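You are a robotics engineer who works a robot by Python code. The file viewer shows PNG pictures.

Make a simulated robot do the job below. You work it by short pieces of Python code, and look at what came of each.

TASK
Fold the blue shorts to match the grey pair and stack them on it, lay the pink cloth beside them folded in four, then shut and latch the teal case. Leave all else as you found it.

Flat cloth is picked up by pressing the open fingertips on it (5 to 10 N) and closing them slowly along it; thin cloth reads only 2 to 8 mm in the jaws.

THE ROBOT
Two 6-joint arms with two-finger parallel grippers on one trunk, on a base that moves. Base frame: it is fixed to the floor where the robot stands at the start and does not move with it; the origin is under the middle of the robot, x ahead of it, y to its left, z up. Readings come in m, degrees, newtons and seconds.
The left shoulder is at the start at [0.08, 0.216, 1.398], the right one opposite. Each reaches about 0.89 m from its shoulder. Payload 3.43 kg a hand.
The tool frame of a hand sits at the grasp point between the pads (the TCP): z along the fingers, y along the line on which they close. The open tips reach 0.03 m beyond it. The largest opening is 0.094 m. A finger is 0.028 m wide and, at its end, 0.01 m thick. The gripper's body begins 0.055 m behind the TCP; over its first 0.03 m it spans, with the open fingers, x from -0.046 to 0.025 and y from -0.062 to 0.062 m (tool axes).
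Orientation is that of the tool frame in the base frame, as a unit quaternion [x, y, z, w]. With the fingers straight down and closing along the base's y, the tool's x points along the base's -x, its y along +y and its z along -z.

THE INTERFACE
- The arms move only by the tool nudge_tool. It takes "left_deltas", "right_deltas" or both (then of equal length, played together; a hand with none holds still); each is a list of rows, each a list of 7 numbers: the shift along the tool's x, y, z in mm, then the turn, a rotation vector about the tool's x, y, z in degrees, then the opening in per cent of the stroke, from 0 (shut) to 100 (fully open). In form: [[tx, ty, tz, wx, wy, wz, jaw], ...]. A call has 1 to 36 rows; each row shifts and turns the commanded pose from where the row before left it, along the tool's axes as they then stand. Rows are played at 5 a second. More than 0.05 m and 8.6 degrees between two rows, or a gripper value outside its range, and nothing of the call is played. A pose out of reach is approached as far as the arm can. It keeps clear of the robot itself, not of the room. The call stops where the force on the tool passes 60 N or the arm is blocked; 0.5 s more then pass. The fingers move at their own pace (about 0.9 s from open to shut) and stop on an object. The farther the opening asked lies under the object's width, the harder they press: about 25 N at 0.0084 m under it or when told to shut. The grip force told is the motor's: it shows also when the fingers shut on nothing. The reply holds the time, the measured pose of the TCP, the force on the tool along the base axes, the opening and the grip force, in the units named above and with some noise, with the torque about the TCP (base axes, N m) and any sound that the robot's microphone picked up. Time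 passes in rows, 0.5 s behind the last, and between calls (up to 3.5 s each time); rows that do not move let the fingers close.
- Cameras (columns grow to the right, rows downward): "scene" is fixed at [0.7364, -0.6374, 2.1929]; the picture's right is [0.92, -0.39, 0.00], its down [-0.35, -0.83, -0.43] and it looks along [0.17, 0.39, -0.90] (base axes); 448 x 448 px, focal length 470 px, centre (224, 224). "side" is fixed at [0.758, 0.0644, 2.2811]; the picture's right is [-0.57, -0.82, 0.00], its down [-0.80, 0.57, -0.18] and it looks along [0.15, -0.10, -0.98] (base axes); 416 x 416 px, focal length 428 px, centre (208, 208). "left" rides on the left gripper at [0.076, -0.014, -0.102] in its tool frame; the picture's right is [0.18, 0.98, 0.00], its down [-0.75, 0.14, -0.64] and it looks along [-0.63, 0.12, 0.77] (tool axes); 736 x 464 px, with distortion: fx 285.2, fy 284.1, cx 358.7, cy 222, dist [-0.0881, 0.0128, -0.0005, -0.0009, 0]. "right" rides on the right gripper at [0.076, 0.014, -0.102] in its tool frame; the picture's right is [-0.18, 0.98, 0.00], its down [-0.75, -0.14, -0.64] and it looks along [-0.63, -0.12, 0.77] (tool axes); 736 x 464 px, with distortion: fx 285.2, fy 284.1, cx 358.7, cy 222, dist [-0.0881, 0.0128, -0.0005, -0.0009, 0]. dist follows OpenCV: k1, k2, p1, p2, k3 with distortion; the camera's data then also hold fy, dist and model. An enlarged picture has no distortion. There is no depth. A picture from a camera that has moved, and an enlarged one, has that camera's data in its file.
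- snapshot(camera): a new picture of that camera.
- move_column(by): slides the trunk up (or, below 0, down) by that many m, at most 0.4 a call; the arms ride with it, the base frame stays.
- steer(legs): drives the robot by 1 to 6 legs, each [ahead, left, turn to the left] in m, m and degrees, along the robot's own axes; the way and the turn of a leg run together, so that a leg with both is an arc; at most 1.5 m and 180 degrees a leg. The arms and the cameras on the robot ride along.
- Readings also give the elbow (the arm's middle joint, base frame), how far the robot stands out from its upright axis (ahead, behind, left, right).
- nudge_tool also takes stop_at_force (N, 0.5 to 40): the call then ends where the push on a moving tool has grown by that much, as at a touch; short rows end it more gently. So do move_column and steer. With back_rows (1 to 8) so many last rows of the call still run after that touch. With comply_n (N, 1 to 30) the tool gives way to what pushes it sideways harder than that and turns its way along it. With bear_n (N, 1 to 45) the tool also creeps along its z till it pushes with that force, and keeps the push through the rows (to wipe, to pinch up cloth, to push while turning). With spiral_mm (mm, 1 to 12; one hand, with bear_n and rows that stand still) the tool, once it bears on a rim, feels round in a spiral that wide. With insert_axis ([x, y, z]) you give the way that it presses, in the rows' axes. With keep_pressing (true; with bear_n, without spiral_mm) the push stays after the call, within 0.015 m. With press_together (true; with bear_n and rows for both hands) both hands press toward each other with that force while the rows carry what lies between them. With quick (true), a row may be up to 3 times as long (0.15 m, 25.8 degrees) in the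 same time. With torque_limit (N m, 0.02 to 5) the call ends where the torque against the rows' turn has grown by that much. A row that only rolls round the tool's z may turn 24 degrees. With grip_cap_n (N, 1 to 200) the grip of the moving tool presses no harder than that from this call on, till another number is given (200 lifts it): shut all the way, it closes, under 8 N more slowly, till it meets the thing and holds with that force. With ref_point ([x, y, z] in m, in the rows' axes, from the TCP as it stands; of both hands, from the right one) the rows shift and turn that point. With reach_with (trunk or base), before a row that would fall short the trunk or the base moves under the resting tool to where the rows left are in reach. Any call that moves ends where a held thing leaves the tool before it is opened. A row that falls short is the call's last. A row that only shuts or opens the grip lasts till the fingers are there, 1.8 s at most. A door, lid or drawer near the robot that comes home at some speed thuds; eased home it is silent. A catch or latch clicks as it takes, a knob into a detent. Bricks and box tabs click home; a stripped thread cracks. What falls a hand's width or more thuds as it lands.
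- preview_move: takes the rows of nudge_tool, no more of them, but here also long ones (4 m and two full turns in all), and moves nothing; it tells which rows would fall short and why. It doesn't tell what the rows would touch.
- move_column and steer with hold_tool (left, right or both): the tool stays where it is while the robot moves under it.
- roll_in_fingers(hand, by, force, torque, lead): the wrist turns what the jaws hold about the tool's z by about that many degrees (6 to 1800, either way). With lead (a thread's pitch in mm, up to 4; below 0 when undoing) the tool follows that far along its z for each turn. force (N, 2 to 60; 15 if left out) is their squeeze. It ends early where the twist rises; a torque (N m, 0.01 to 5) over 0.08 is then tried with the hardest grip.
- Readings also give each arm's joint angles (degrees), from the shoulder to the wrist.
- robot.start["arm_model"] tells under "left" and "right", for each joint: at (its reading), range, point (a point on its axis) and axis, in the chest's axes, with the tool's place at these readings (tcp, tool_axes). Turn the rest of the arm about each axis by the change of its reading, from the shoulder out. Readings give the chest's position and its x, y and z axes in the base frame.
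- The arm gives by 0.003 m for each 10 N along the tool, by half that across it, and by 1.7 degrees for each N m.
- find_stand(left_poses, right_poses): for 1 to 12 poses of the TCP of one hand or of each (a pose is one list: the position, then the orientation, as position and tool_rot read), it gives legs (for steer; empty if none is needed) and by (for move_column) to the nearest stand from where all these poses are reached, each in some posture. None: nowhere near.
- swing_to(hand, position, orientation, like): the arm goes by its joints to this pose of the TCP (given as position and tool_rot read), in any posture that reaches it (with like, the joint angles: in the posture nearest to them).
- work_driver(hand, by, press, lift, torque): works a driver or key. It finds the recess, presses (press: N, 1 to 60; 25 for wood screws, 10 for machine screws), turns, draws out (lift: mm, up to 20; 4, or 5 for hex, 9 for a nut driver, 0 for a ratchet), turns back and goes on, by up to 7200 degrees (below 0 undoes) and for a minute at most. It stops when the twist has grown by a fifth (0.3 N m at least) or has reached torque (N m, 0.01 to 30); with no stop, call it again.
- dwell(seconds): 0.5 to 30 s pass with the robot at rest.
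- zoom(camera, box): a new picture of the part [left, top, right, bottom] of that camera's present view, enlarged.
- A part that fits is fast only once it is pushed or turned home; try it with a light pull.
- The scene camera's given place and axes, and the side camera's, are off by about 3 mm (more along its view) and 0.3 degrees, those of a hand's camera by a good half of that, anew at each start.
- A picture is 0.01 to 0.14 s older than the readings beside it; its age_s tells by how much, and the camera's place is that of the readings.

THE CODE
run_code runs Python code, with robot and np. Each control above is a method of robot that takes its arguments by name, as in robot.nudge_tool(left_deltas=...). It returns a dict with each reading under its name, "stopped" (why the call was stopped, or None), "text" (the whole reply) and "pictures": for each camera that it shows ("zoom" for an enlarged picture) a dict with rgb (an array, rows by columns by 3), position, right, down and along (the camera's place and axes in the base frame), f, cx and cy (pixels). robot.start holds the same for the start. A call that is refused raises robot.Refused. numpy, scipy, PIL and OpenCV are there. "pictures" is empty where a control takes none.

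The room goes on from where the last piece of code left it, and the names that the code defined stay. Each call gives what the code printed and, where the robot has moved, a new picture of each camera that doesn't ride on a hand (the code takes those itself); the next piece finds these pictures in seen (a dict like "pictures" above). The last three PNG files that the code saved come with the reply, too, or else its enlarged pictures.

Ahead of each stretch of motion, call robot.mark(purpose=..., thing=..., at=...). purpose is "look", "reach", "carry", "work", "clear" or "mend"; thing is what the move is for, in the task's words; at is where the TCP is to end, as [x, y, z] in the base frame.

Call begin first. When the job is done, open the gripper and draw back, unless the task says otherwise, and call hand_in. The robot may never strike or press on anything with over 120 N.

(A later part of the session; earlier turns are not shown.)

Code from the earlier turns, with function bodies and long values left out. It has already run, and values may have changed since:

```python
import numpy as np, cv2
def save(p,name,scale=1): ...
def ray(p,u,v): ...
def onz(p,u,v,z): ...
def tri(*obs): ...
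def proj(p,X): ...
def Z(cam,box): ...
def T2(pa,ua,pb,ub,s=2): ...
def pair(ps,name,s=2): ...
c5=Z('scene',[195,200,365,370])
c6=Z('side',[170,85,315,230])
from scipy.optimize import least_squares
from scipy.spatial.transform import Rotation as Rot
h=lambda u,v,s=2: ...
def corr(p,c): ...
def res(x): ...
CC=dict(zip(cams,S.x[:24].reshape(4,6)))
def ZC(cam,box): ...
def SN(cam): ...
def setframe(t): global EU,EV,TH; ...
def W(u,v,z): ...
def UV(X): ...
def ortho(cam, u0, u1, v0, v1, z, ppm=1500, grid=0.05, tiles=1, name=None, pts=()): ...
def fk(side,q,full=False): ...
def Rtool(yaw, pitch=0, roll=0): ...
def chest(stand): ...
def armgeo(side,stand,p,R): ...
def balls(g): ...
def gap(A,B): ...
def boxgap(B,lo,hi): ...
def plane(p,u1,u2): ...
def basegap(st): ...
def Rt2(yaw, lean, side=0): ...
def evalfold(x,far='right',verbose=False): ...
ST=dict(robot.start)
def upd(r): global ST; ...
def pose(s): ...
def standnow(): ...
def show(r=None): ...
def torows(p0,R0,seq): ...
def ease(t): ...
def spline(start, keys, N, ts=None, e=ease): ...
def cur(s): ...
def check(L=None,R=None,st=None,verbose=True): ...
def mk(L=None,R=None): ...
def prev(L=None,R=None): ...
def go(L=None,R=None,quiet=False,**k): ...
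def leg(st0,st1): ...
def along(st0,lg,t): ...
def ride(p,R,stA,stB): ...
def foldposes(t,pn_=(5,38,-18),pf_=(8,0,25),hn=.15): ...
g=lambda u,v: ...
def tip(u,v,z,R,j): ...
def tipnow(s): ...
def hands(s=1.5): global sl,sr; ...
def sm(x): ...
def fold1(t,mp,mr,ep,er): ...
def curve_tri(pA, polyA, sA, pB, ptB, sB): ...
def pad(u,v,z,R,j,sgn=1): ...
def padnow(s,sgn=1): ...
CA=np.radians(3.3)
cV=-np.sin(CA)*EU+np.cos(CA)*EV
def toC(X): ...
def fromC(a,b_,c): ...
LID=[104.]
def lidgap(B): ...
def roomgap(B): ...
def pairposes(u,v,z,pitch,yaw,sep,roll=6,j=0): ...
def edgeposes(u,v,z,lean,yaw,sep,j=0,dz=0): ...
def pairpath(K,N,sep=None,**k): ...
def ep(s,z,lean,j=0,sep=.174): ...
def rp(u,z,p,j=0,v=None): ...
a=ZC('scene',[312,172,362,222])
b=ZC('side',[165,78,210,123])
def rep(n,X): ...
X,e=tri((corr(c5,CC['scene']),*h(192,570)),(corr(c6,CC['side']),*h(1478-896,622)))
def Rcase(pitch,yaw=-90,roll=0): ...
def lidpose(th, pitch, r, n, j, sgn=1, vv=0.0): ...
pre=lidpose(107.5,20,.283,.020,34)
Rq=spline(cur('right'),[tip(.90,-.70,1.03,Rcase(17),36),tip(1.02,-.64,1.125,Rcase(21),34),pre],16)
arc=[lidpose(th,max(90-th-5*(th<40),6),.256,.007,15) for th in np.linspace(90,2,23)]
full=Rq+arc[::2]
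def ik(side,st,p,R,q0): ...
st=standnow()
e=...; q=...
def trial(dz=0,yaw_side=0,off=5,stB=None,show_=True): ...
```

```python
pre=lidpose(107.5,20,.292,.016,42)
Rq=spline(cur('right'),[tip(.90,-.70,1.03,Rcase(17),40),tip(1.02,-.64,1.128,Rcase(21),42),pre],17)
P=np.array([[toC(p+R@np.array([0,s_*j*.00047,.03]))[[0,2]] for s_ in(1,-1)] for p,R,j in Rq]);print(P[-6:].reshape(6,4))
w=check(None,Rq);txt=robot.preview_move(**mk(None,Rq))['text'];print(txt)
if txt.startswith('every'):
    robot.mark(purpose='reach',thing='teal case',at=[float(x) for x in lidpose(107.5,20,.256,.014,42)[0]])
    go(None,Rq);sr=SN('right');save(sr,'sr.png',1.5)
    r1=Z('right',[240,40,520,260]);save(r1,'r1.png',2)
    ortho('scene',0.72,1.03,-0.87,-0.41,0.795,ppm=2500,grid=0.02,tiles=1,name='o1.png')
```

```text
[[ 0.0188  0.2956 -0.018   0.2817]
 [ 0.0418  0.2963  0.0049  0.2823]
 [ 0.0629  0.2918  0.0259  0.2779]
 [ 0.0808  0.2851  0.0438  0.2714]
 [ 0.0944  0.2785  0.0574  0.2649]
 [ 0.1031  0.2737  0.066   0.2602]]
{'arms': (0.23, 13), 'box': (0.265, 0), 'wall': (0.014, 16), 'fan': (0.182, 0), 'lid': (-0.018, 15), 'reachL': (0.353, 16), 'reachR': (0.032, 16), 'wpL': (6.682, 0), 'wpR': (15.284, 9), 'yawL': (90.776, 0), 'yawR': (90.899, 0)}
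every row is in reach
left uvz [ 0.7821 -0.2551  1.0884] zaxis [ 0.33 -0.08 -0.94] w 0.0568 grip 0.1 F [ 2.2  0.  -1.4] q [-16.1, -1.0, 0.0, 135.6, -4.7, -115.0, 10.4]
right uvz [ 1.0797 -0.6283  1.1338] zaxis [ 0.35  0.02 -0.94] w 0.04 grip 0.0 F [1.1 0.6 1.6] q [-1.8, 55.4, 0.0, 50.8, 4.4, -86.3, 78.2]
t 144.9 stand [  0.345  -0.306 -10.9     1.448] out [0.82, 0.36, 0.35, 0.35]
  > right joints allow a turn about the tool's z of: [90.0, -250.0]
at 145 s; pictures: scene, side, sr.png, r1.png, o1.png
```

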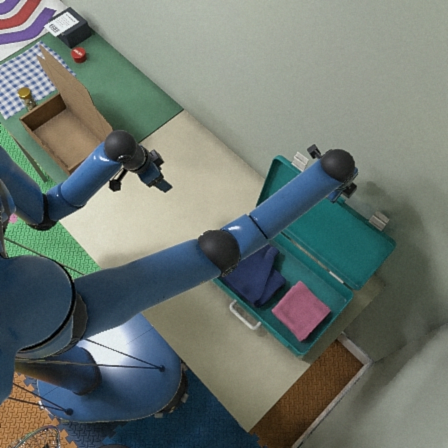

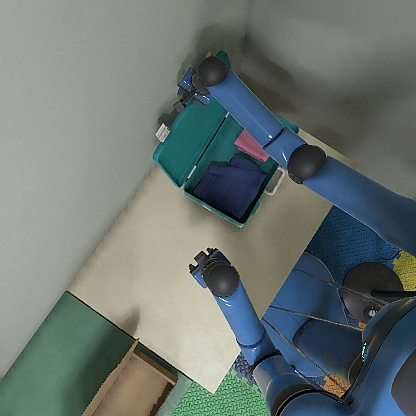

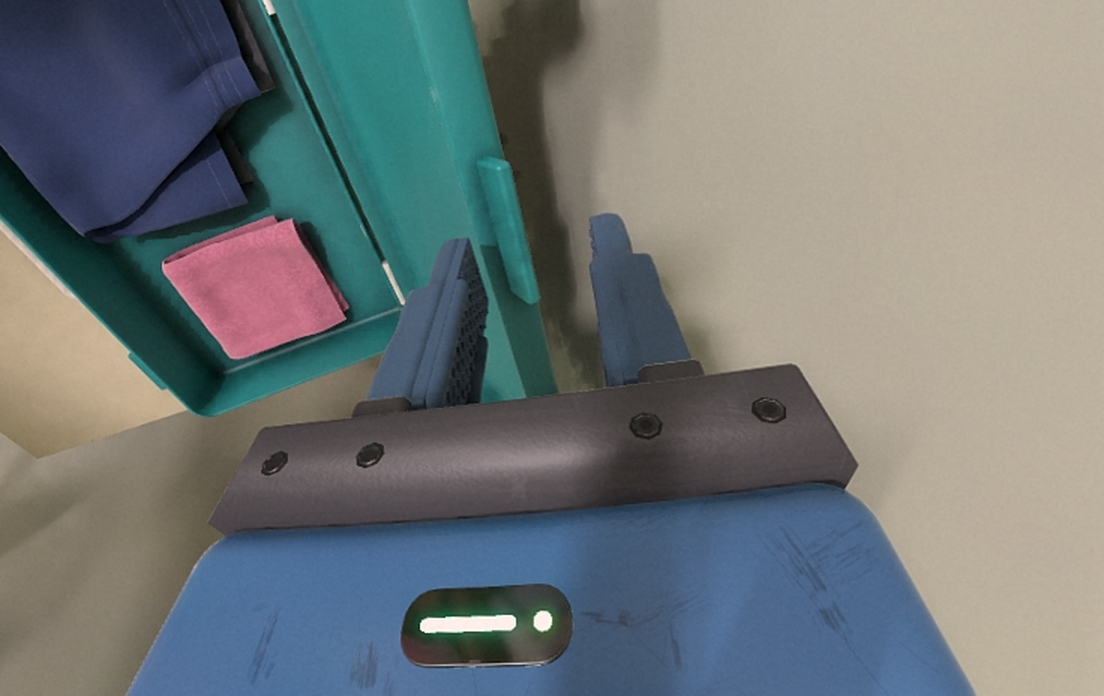

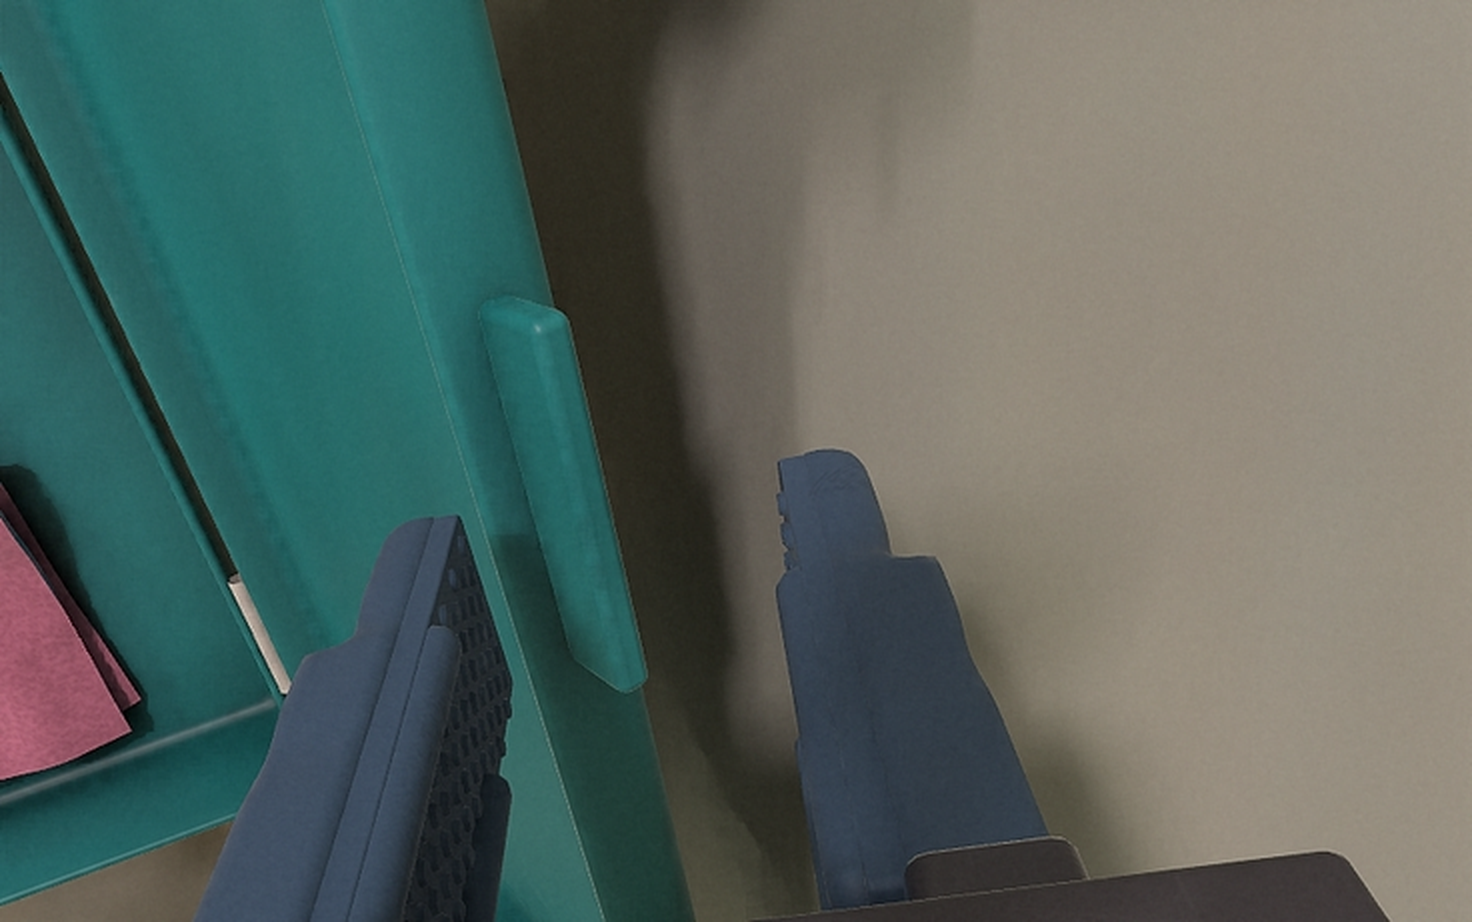

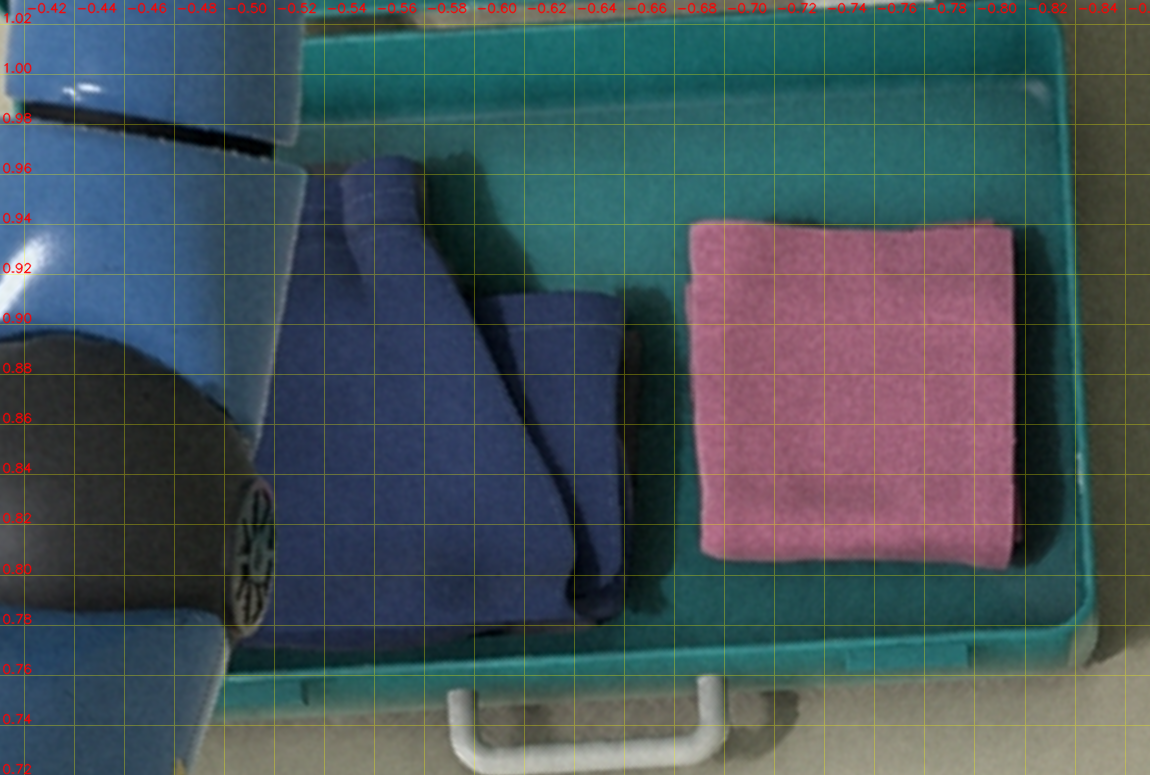

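```python
for n,q0,q1,q2 in[('top inner L',(537,328),(277,280),(1232,545)),('top outer L',(568,316),(287,265),(1213,538)),('top inner R',(628,690),(590,512),(1420,255)),('top outer R',(647,682),(602,498),(1405,243)),('base inner L',(480,312),(241,345),(1252,594)),('base inner R',(570,652),(550,574),(1443,305))]:
    X,e=tri((r1,*h(*q0)),(a,*h(*q1)),(b,*h(q2[0]-896,q2[1])));rep(n+str(e),X)
# from the hand camera alone: the tab is 60 mm wide and square to the hinge
def solve(qL,qR,wd):
    oL,dL=ray(r1,*h(*qL));oR,dR=ray(r1,*h(*qR));s=np.linalg.lstsq(np.c_[dL,-dR],wd*cV,rcond=None)[0];return (oL+dL*s[0]+oR+dR*s[1])/2
rep('hand only top',solve((553,316),(637,690),.059));rep('hand only base',solve((480,312),(570,652),.059))
# rim edge of the lid's front wall
for q in[(330,20),(465,480),(600,905)]:
    o,d=ray(r1,*h(*q));ts=np.linspace(.05,.4,3000);Pc=toC(o+ts[:,None]*d);i=np.argmin(abs(np.hypot(Pc[:,0],Pc[:,2])-.251));rep('rim',o+ts[i]*d)
```

```text
top inner L[0.9, 0.0, 1.0] [ 1.0854 -0.5982  1.0903] case [0.0803 0.0293 0.2523] r 0.2648 ang 107.6
top outer L[1.4, 0.4, 1.3] [ 1.0891 -0.5976  1.0899] case [0.084  0.0296 0.2519] r 0.2655 ang 108.4
top inner R[1.1, 0.3, 1.4] [ 1.0889 -0.6562  1.0902] case [ 0.0804 -0.0289  0.2522] r 0.2647 ang 107.7
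top outer R[1.4, 0.4, 1.6] [ 1.0921 -0.6561  1.0903] case [ 0.0836 -0.0289  0.2523] r 0.2657 ang 108.3
base inner L[0.3, 0.2, 0.3] [ 1.0818 -0.5983  1.0753] case [0.0766 0.0293 0.2373] r 0.2493 ang 107.9
base inner R[0.9, 0.6, 1.2] [ 1.0847 -0.6561  1.0754] case [ 0.0762 -0.0285  0.2374] r 0.2493 ang 107.8
hand only top [ 1.0894 -0.6254  1.0924] case [0.0826 0.0019 0.2544] r 0.2675 ang 108.0
hand only base [ 1.0844 -0.629   1.07  ] case [ 0.0774 -0.0014  0.232 ] r 0.2446 ang 108.5
rim [ 1.0714 -0.5623  1.0795] case [0.0683 0.0659 0.2415] r 0.2510 ang 105.8
rim [ 1.0738 -0.6189  1.0798] case [0.0674 0.0092 0.2418] r 0.2510 ang 105.6
rim [ 1.0797 -0.7102  1.0796] case [ 0.0681 -0.0823  0.2416] r 0.2510 ang 105.7
at 145 s; pictures: none, as the robot has not moved
```

```python
Rq=spline(cur('right'),[lidpose(108,20,.2555,.015,42)],4)
for t in ease(np.arange(1,11)/10):
    th=108-18*t;pitch=20*(1-sm(t*1.15));dl=pitch-(90-th)
    j=42 if dl>7 else 42-(7-dl)/7*26
    Rq.append(lidpose(th,pitch,.2555,.0025+.0115*np.tan(np.radians(max(dl,0)))+.003*(1-sm(t*4)),j))
print([round(x[2]) for x in Rq])
w=check(None,Rq);txt=robot.preview_move(**mk(None,Rq))['text'];print(txt)
if txt.startswith('every'):
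    go(None,Rq[:4]);
    robot.mark(purpose='work',thing='teal case',at=[float(x) for x in lidpose(2,83,.256,.007,15)[0]])
    Rq=Rq[4:];go(None,Rq);sr=SN('right');save(sr,'sr.png',1.5)
    r1=Z('right',[240,40,520,260]);save(r1,'r1.png',2)
```

```text
[42, 42, 42, 42, 42, 42, 42, 42, 42, 42, 34, 24, 19, 16]
{'arms': (0.228, 6), 'box': (0.265, 0), 'wall': (0.018, 0), 'fan': (0.239, 13), 'lid': (-0.018, 0), 'reachL': (0.353, 13), 'reachR': (0.033, 3), 'wpL': (6.685, 13), 'wpR': (13.436, 13), 'yawL': (90.761, 13), 'yawR': (105.079, 10)}
every row is in reach
left uvz [ 0.7821 -0.2551  1.0884] zaxis [ 0.33 -0.08 -0.94] w 0.0568 grip 0.1 F [ 2.1 -0.1 -1.4] q [-16.1, -1.0, 0.0, 135.6, -4.7, -115.0, 10.4]
right uvz [ 1.0709 -0.6285  1.0976] zaxis [ 0.34  0.02 -0.94] w 0.04 grip 0.0 F [ 0.2 -0.2  0.9] q [-1.8, 52.2, 0.0, 50.8, 4.1, -83.2, 77.9]
t 146.3 stand [  0.345  -0.306 -10.9     1.448] out [0.82, 0.36, 0.35, 0.35]
  > right joints allow a turn about the tool's z of: [90.0, -250.0]
left uvz [ 0.782  -0.2552  1.0884] zaxis [ 0.33 -0.08 -0.94] w 0.0568 grip 0.0 F [ 2.1 -0.1 -1.4] q [-16.1, -1.0, 0.0, 135.6, -4.7, -115.0, 10.4]
right uvz [ 1.0026 -0.6327  1.1244] zaxis [-0.01  0.   -1.  ] w 0.0152 grip 0.0 F [0.4 0.6 2.6] q [-1.7, 54.5, 0.0, 53.3, 0.0, -108.1, 77.6]
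t 148.7 stand [  0.345  -0.306 -10.9     1.448] out [0.76, 0.36, 0.35, 0.35]
  > right joints allow a turn about the tool's z of: [90.0, -250.0]
at 149 s; pictures: scene, side, sr.png, r1.png
```

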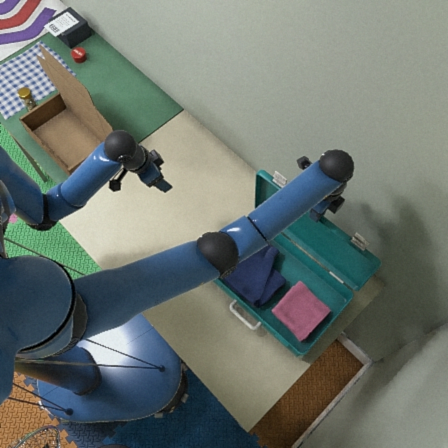

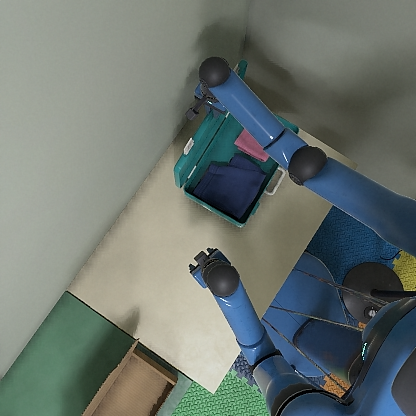

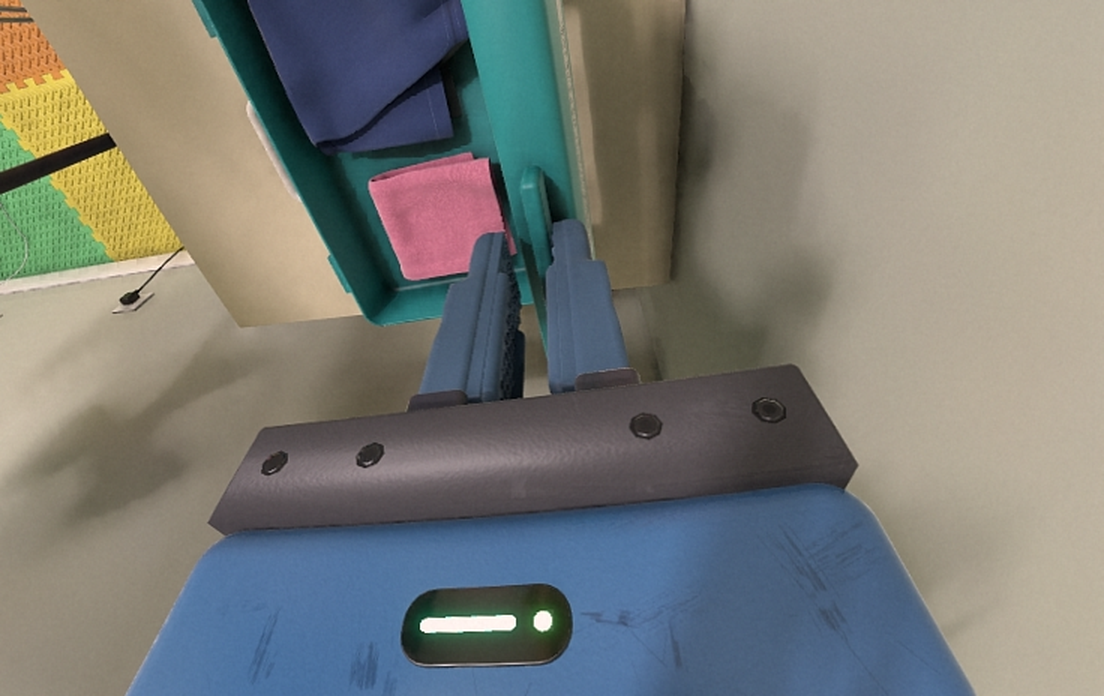

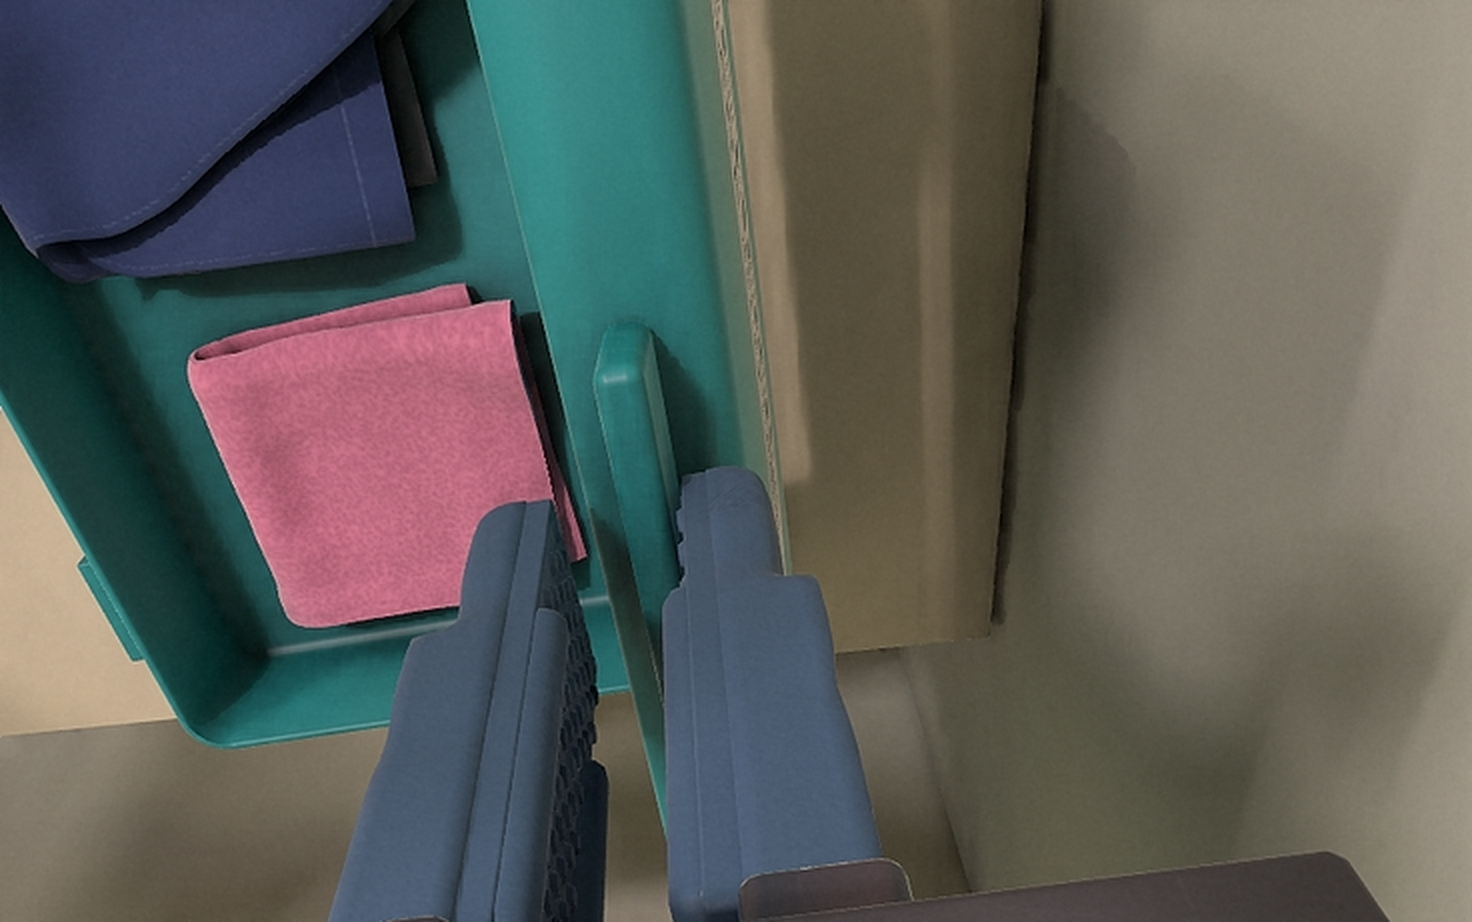

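```python
def arcpose(th,r=.2562):
    p,R,j=lidpose(th,max(90-th-5*sm((60-th)/40),0),r,.0025+.0050*sm((90-th)/15),16)
    t_=p+R[:,2]*.03;R=R@Rot.from_euler('y',12*sm((75-th)/45),degrees=True).as_matrix();return (t_-R[:,2]*.03,R,16)
Rq=[arcpose(90-55*t) for t in ease(np.arange(1,13)/12)]
Rq2=[arcpose(35-33.5*t) for t in ease(np.arange(1,13)/12)]
w=check(None,Rq+Rq2);txt=robot.preview_move(**mk(None,Rq+Rq2))['text'];print(txt)
if txt.startswith('every'):
    go(None,Rq);sr=SN('right');save(sr,'sr.png',1.5)
    r1=Z('right',[240,40,520,260]);save(r1,'r1.png',2)
```

```text
{'arms': (0.228, 1), 'box': (0.265, 0), 'wall': (0.077, 0), 'fan': (0.05, 16), 'lid': (0.048, 0), 'reachL': (0.353, 23), 'reachR': (0.056, 0), 'wpL': (6.684, 23), 'wpR': (10.355, 2), 'yawL': (90.74, 0), 'yawR': (67.06, 23)}
every row is in reach
left uvz [ 0.7818 -0.2552  1.0885] zaxis [ 0.33 -0.08 -0.94] w 0.0568 grip 0.1 F [ 1.7  0.1 -1.4] q [-16.1, -1.0, 0.0, 135.6, -4.7, -115.0, 10.4]
right uvz [ 0.7741 -0.6516  1.0033] zaxis [ 0.75  0.25 -0.61] w 0.0152 grip 0.6 F [ 1.4 -0.4 -0.6] q [24.4, -9.7, 0.0, 114.3, 41.9, -72.2, 44.5]
t 151.3 stand [  0.345  -0.306 -10.9     1.448] out [0.52, 0.36, 0.35, 0.4]
  > right joints allow a turn about the tool's z of: [120.0, -210.0]
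at 151 s; pictures: scene, side, sr.png, r1.png
```

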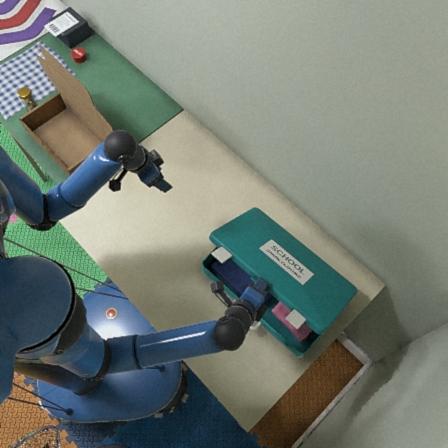

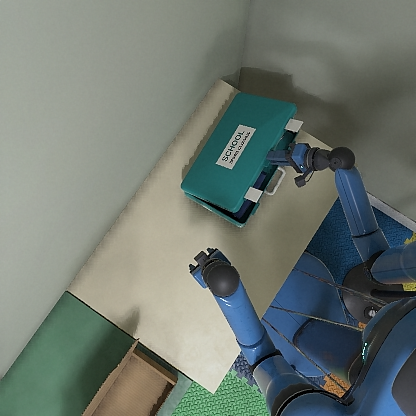

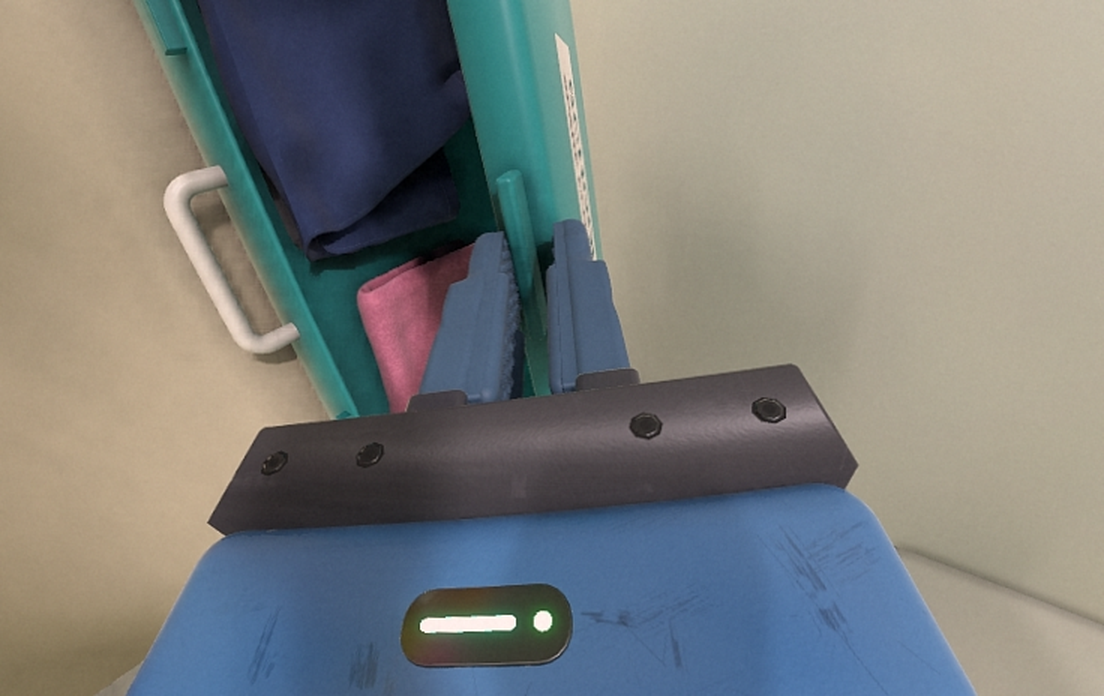

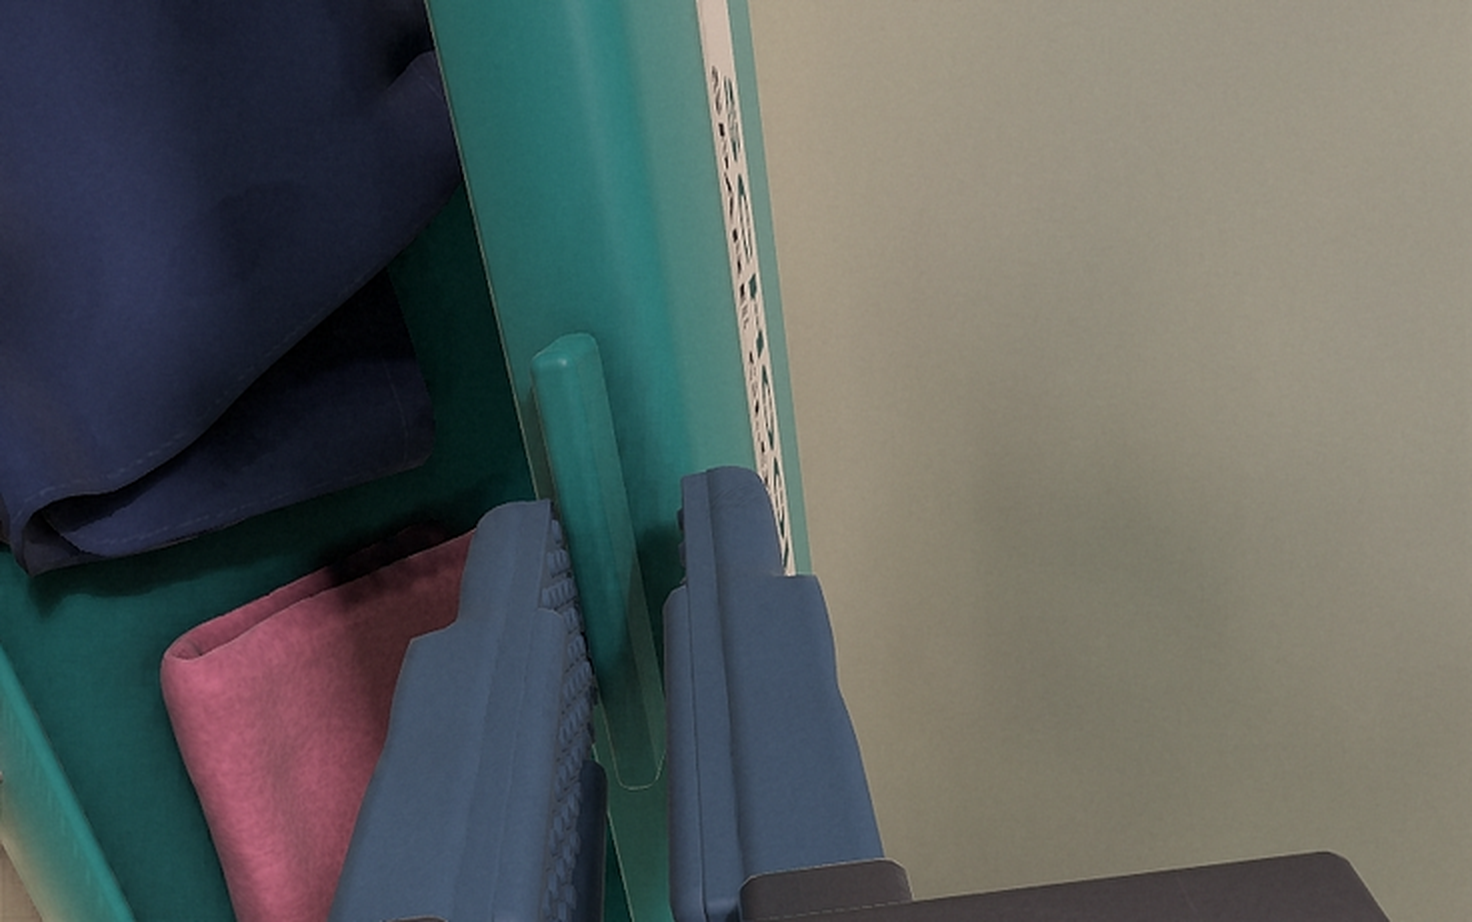

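```python
print(len(Rq2)); 
for q in Rq2: print(np.round(toC(q[0]),4),q[2])
print(cur('right'))
```

```text
12
[-0.2364 -0.0061  0.1609] 16
[-0.2417 -0.0062  0.1529] 16
[-0.2485 -0.0062  0.1416] 16
[-0.2562 -0.0062  0.1272] 16
[-0.2639 -0.0062  0.1104] 16
[-0.2709 -0.0062  0.092 ] 16
[-0.2766 -0.0062  0.0732] 16
[-0.2808 -0.0062  0.055 ] 16
[-0.2835 -0.0062  0.0388] 16
[-0.285  -0.0062  0.0254] 16
[-0.2857 -0.0062  0.0157] 16
[-0.2859 -0.0062  0.0101] 16
(array([ 0.9556, -0.3326,  1.0033]), array([[-0.5466,  0.5667,  0.6165],
       [ 0.8279,  0.2551,  0.4994],
       [ 0.1257,  0.7834, -0.6087]]), 16)
at 151 s; pictures: none, as the robot has not moved
```

```python
robot.mark(purpose='work',thing='teal case',at=[float(x) for x in Rq2[-1][0]])
r=go(None,Rq2)
hands()
```

```text
left uvz [ 0.782  -0.2552  1.0884] zaxis [ 0.33 -0.08 -0.94] w 0.0568 grip 0.1 F [ 1.7 -0.  -1.4] q [-16.1, -1.0, 0.0, 135.6, -4.7, -115.0, 10.4]
right uvz [ 0.7222 -0.6557  0.8483] zaxis [ 0.96  0.26 -0.11] w 0.0152 grip 0.1 F [3.6 0.1 1.7] q [39.7, -7.6, 0.0, 62.5, 99.2, -66.5, -34.5]
t 154.2 stand [  0.345  -0.306 -10.9     1.448] out [0.47, 0.36, 0.35, 0.42]
  > right joints allow a turn about the tool's z of: [200.0, -130.0]
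  > heard: thud
at 154 s; pictures: scene, side, sl.png, sr.png
```

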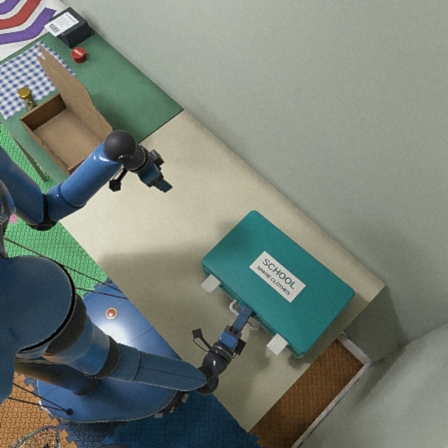

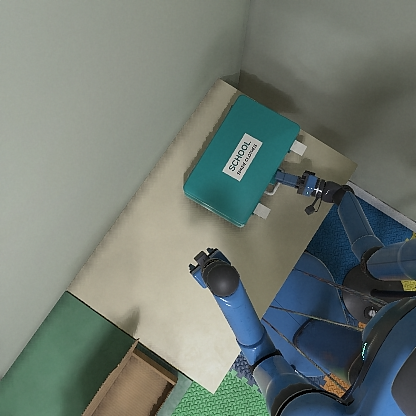

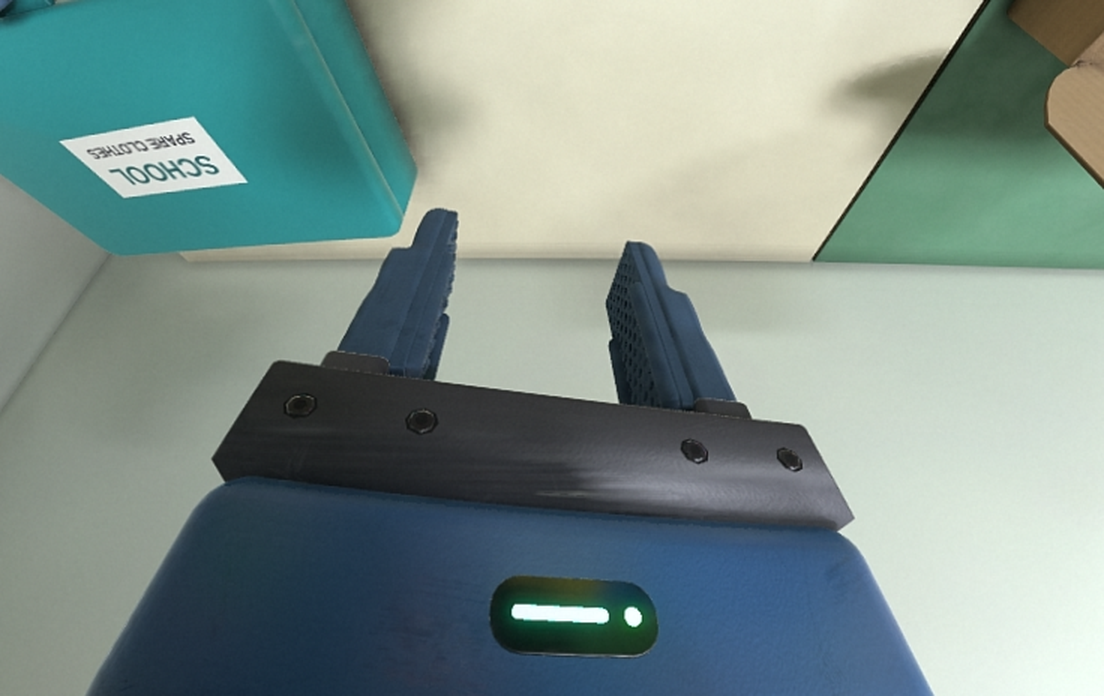

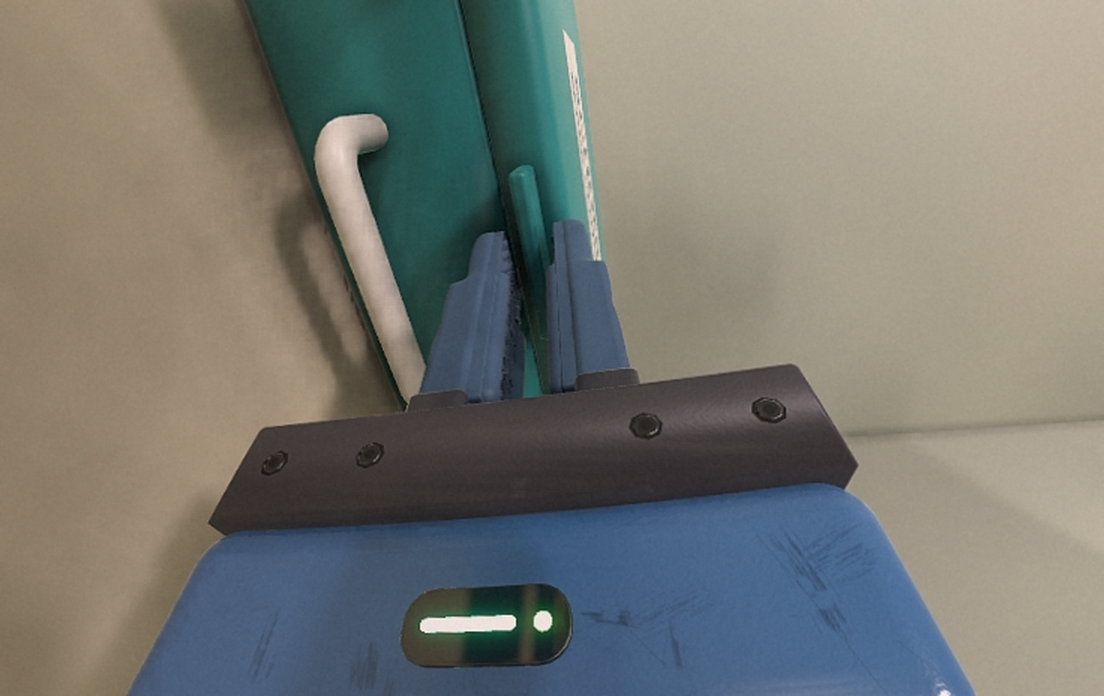

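```python
LID[0]=0.
a1=ZC('scene',[175,250,255,330]);a2=ZC('side',[222,170,302,250])
a3=ZC('scene',[238,305,318,385]);a4=ZC('side',[258,110,338,190])
pair([a1,a2],'L.png');pair([a3,a4],'R.png')
print(a1['rgb'].shape,a2['rgb'].shape)
```

```text
(448, 448, 3) (416, 416, 3)
at 154 s; pictures: L.png, R.png
```

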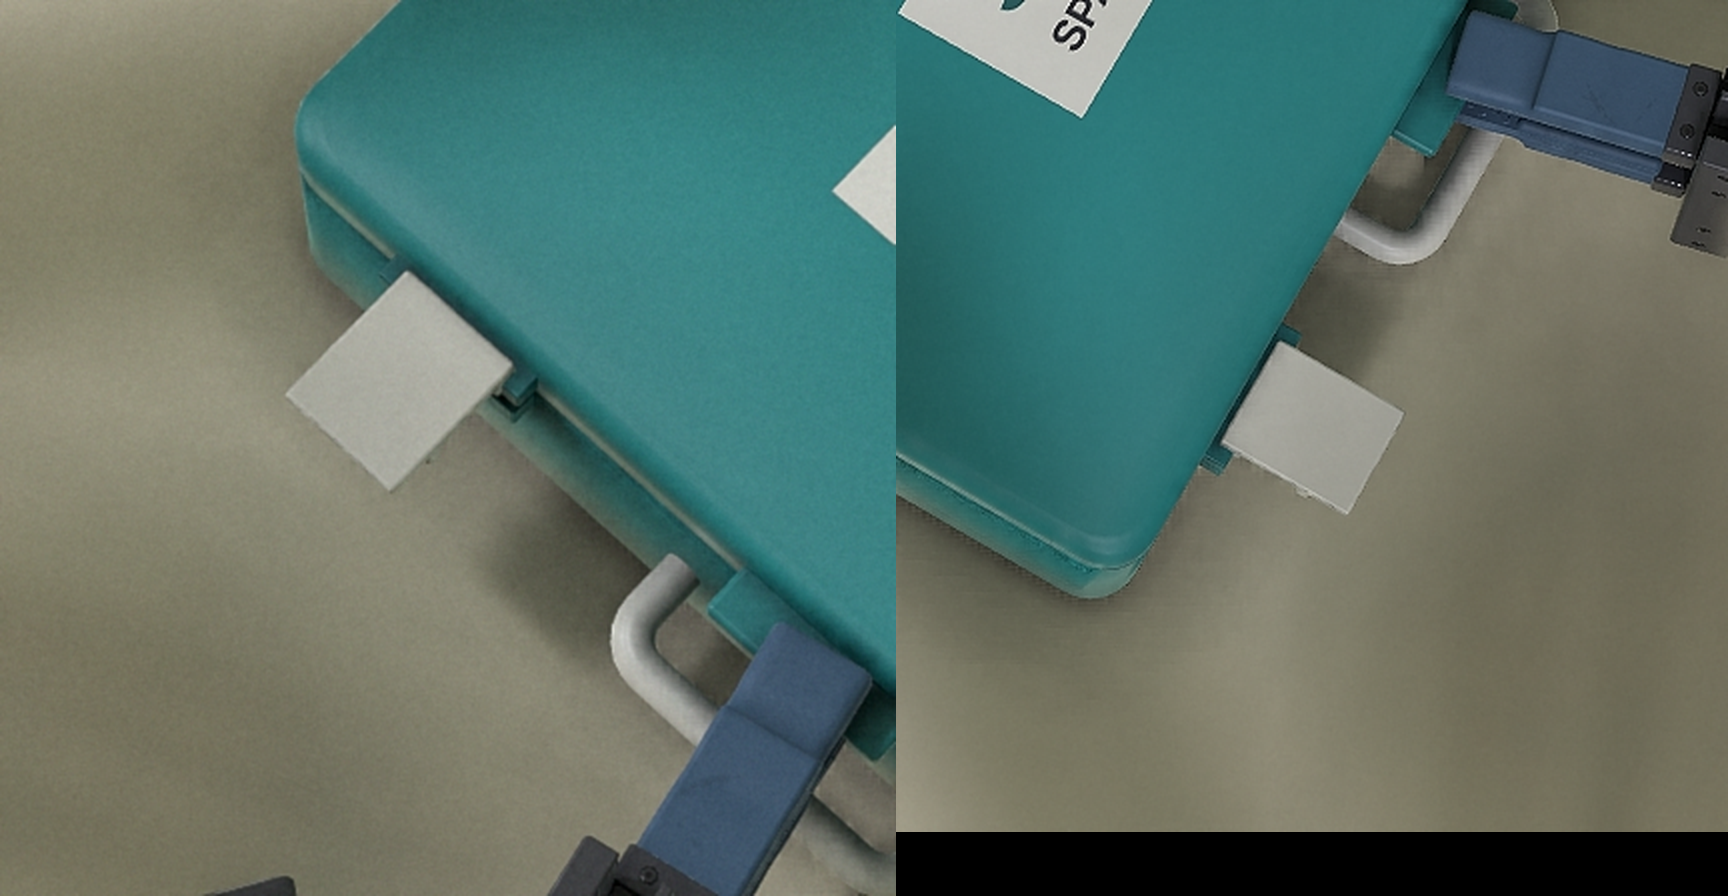

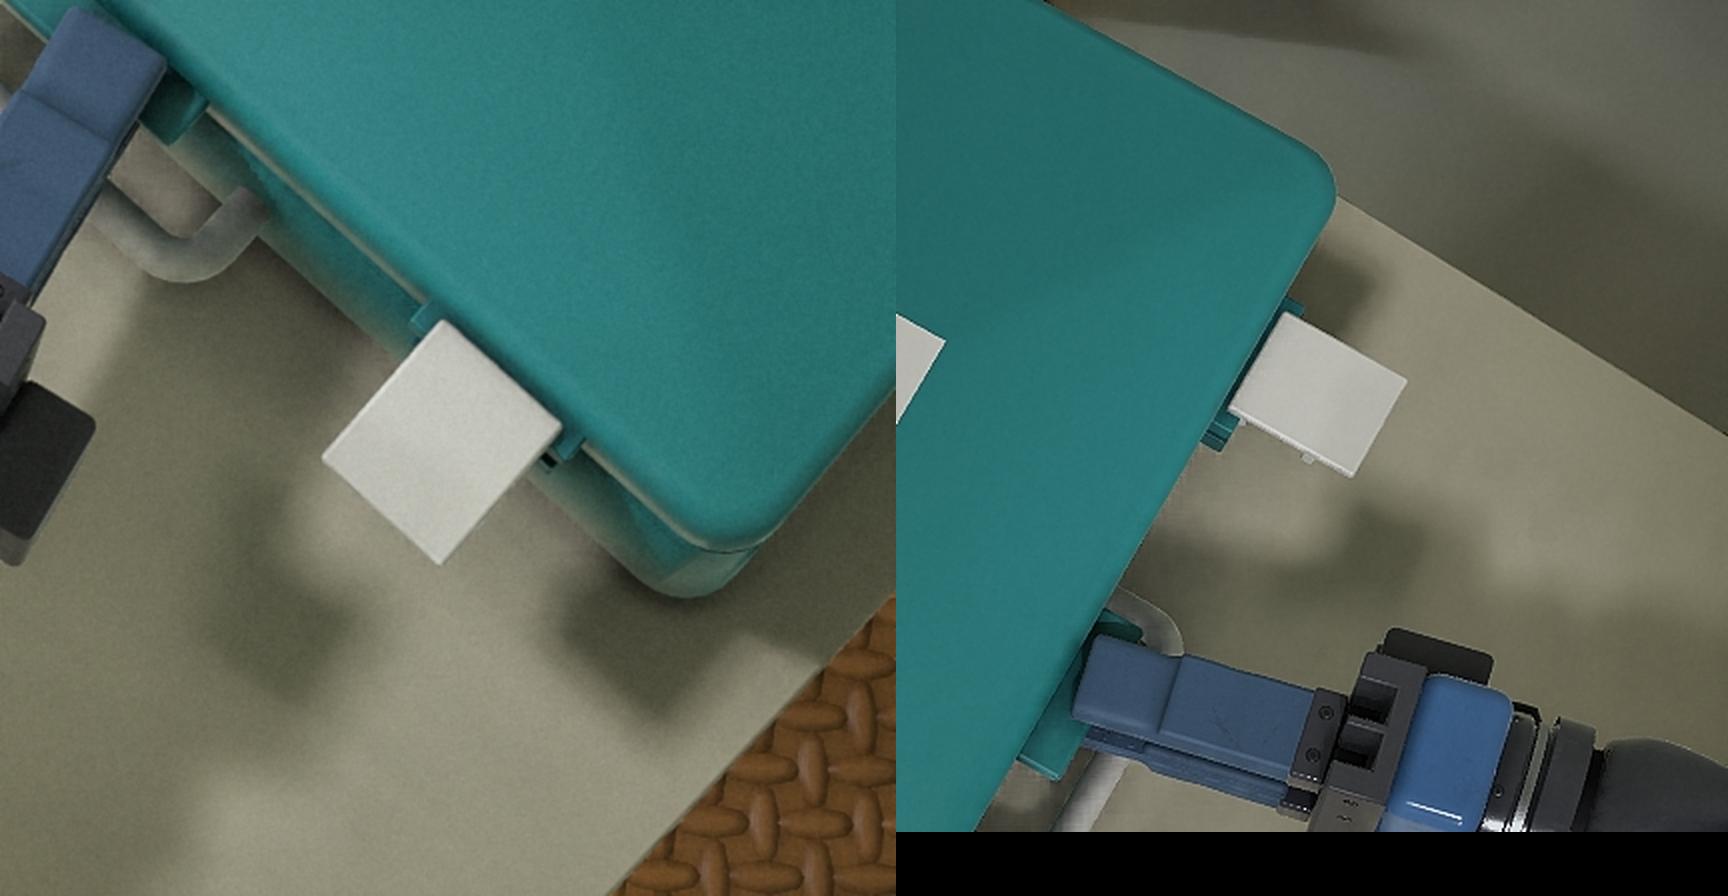

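```python
def T(pa,ua,va,pb,ub,vb,name):
    X,e=tri((pa,ua/2,va/2),(pb,(ub-896)/2,vb/2));print(name,np.round(toC(X),4),'z',round(X[2],4),e);return X
T(a1,406,270,a2,1222,441,'L hinge left')
T(a1,512,364,a2,1281,340,'L hinge right')
T(a1,286,394,a2,1348,512,'L tip left')
T(a1,390,490,a2,1405,412,'L tip right')
T(a3,443,319,a4,1229,407,'R hinge left')
T(a3,561,425,a4,1286,310,'R hinge right')
T(a3,321,457,a4,1353,474,'R tip left')
T(a3,439,563,a4,1408,380,'R tip right')
T(a1,833,190,a2,1081,117,'label corner')
T(a1,708,604,a2,1432,153,'tab corner')
print(toC(W(*tipnow('right'))))
z1=Z('right',[230,0,430,126]);save(z1,'z1.png')
z2=Z('left',[0,0,200,126]);save(z2,'z2.png')
```

```text
L hinge left [-0.2547  0.1501  0.0154] z 0.8534 [0.1, 0.1]
L hinge right [-0.2548  0.1112  0.0162] z 0.8542 [0.2, 0.2]
L tip left [-0.3014  0.1496  0.0152] z 0.8532 [0.1, 0.1]
L tip right [-0.3014  0.1114  0.0149] z 0.8529 [0.1, 0.1]
R hinge left [-0.2547 -0.1097  0.0146] z 0.8526 [0.3, 0.3]
R hinge right [-0.255  -0.1486  0.0161] z 0.8541 [0.2, 0.2]
R tip left [-0.3017 -0.1097  0.0152] z 0.8532 [0.1, 0.1]
R tip right [-0.3018 -0.148   0.0155] z 0.8535 [0.4, 0.4]
label corner [-0.1616  0.0804  0.0207] z 0.8587 [0.1, 0.1]
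tab corner [-0.2668  0.0301  0.0123] z 0.8503 [0.3, 0.3]
[-0.2565 -0.0011  0.007 ]
at 154 s; pictures: z1.png, z2.png
```

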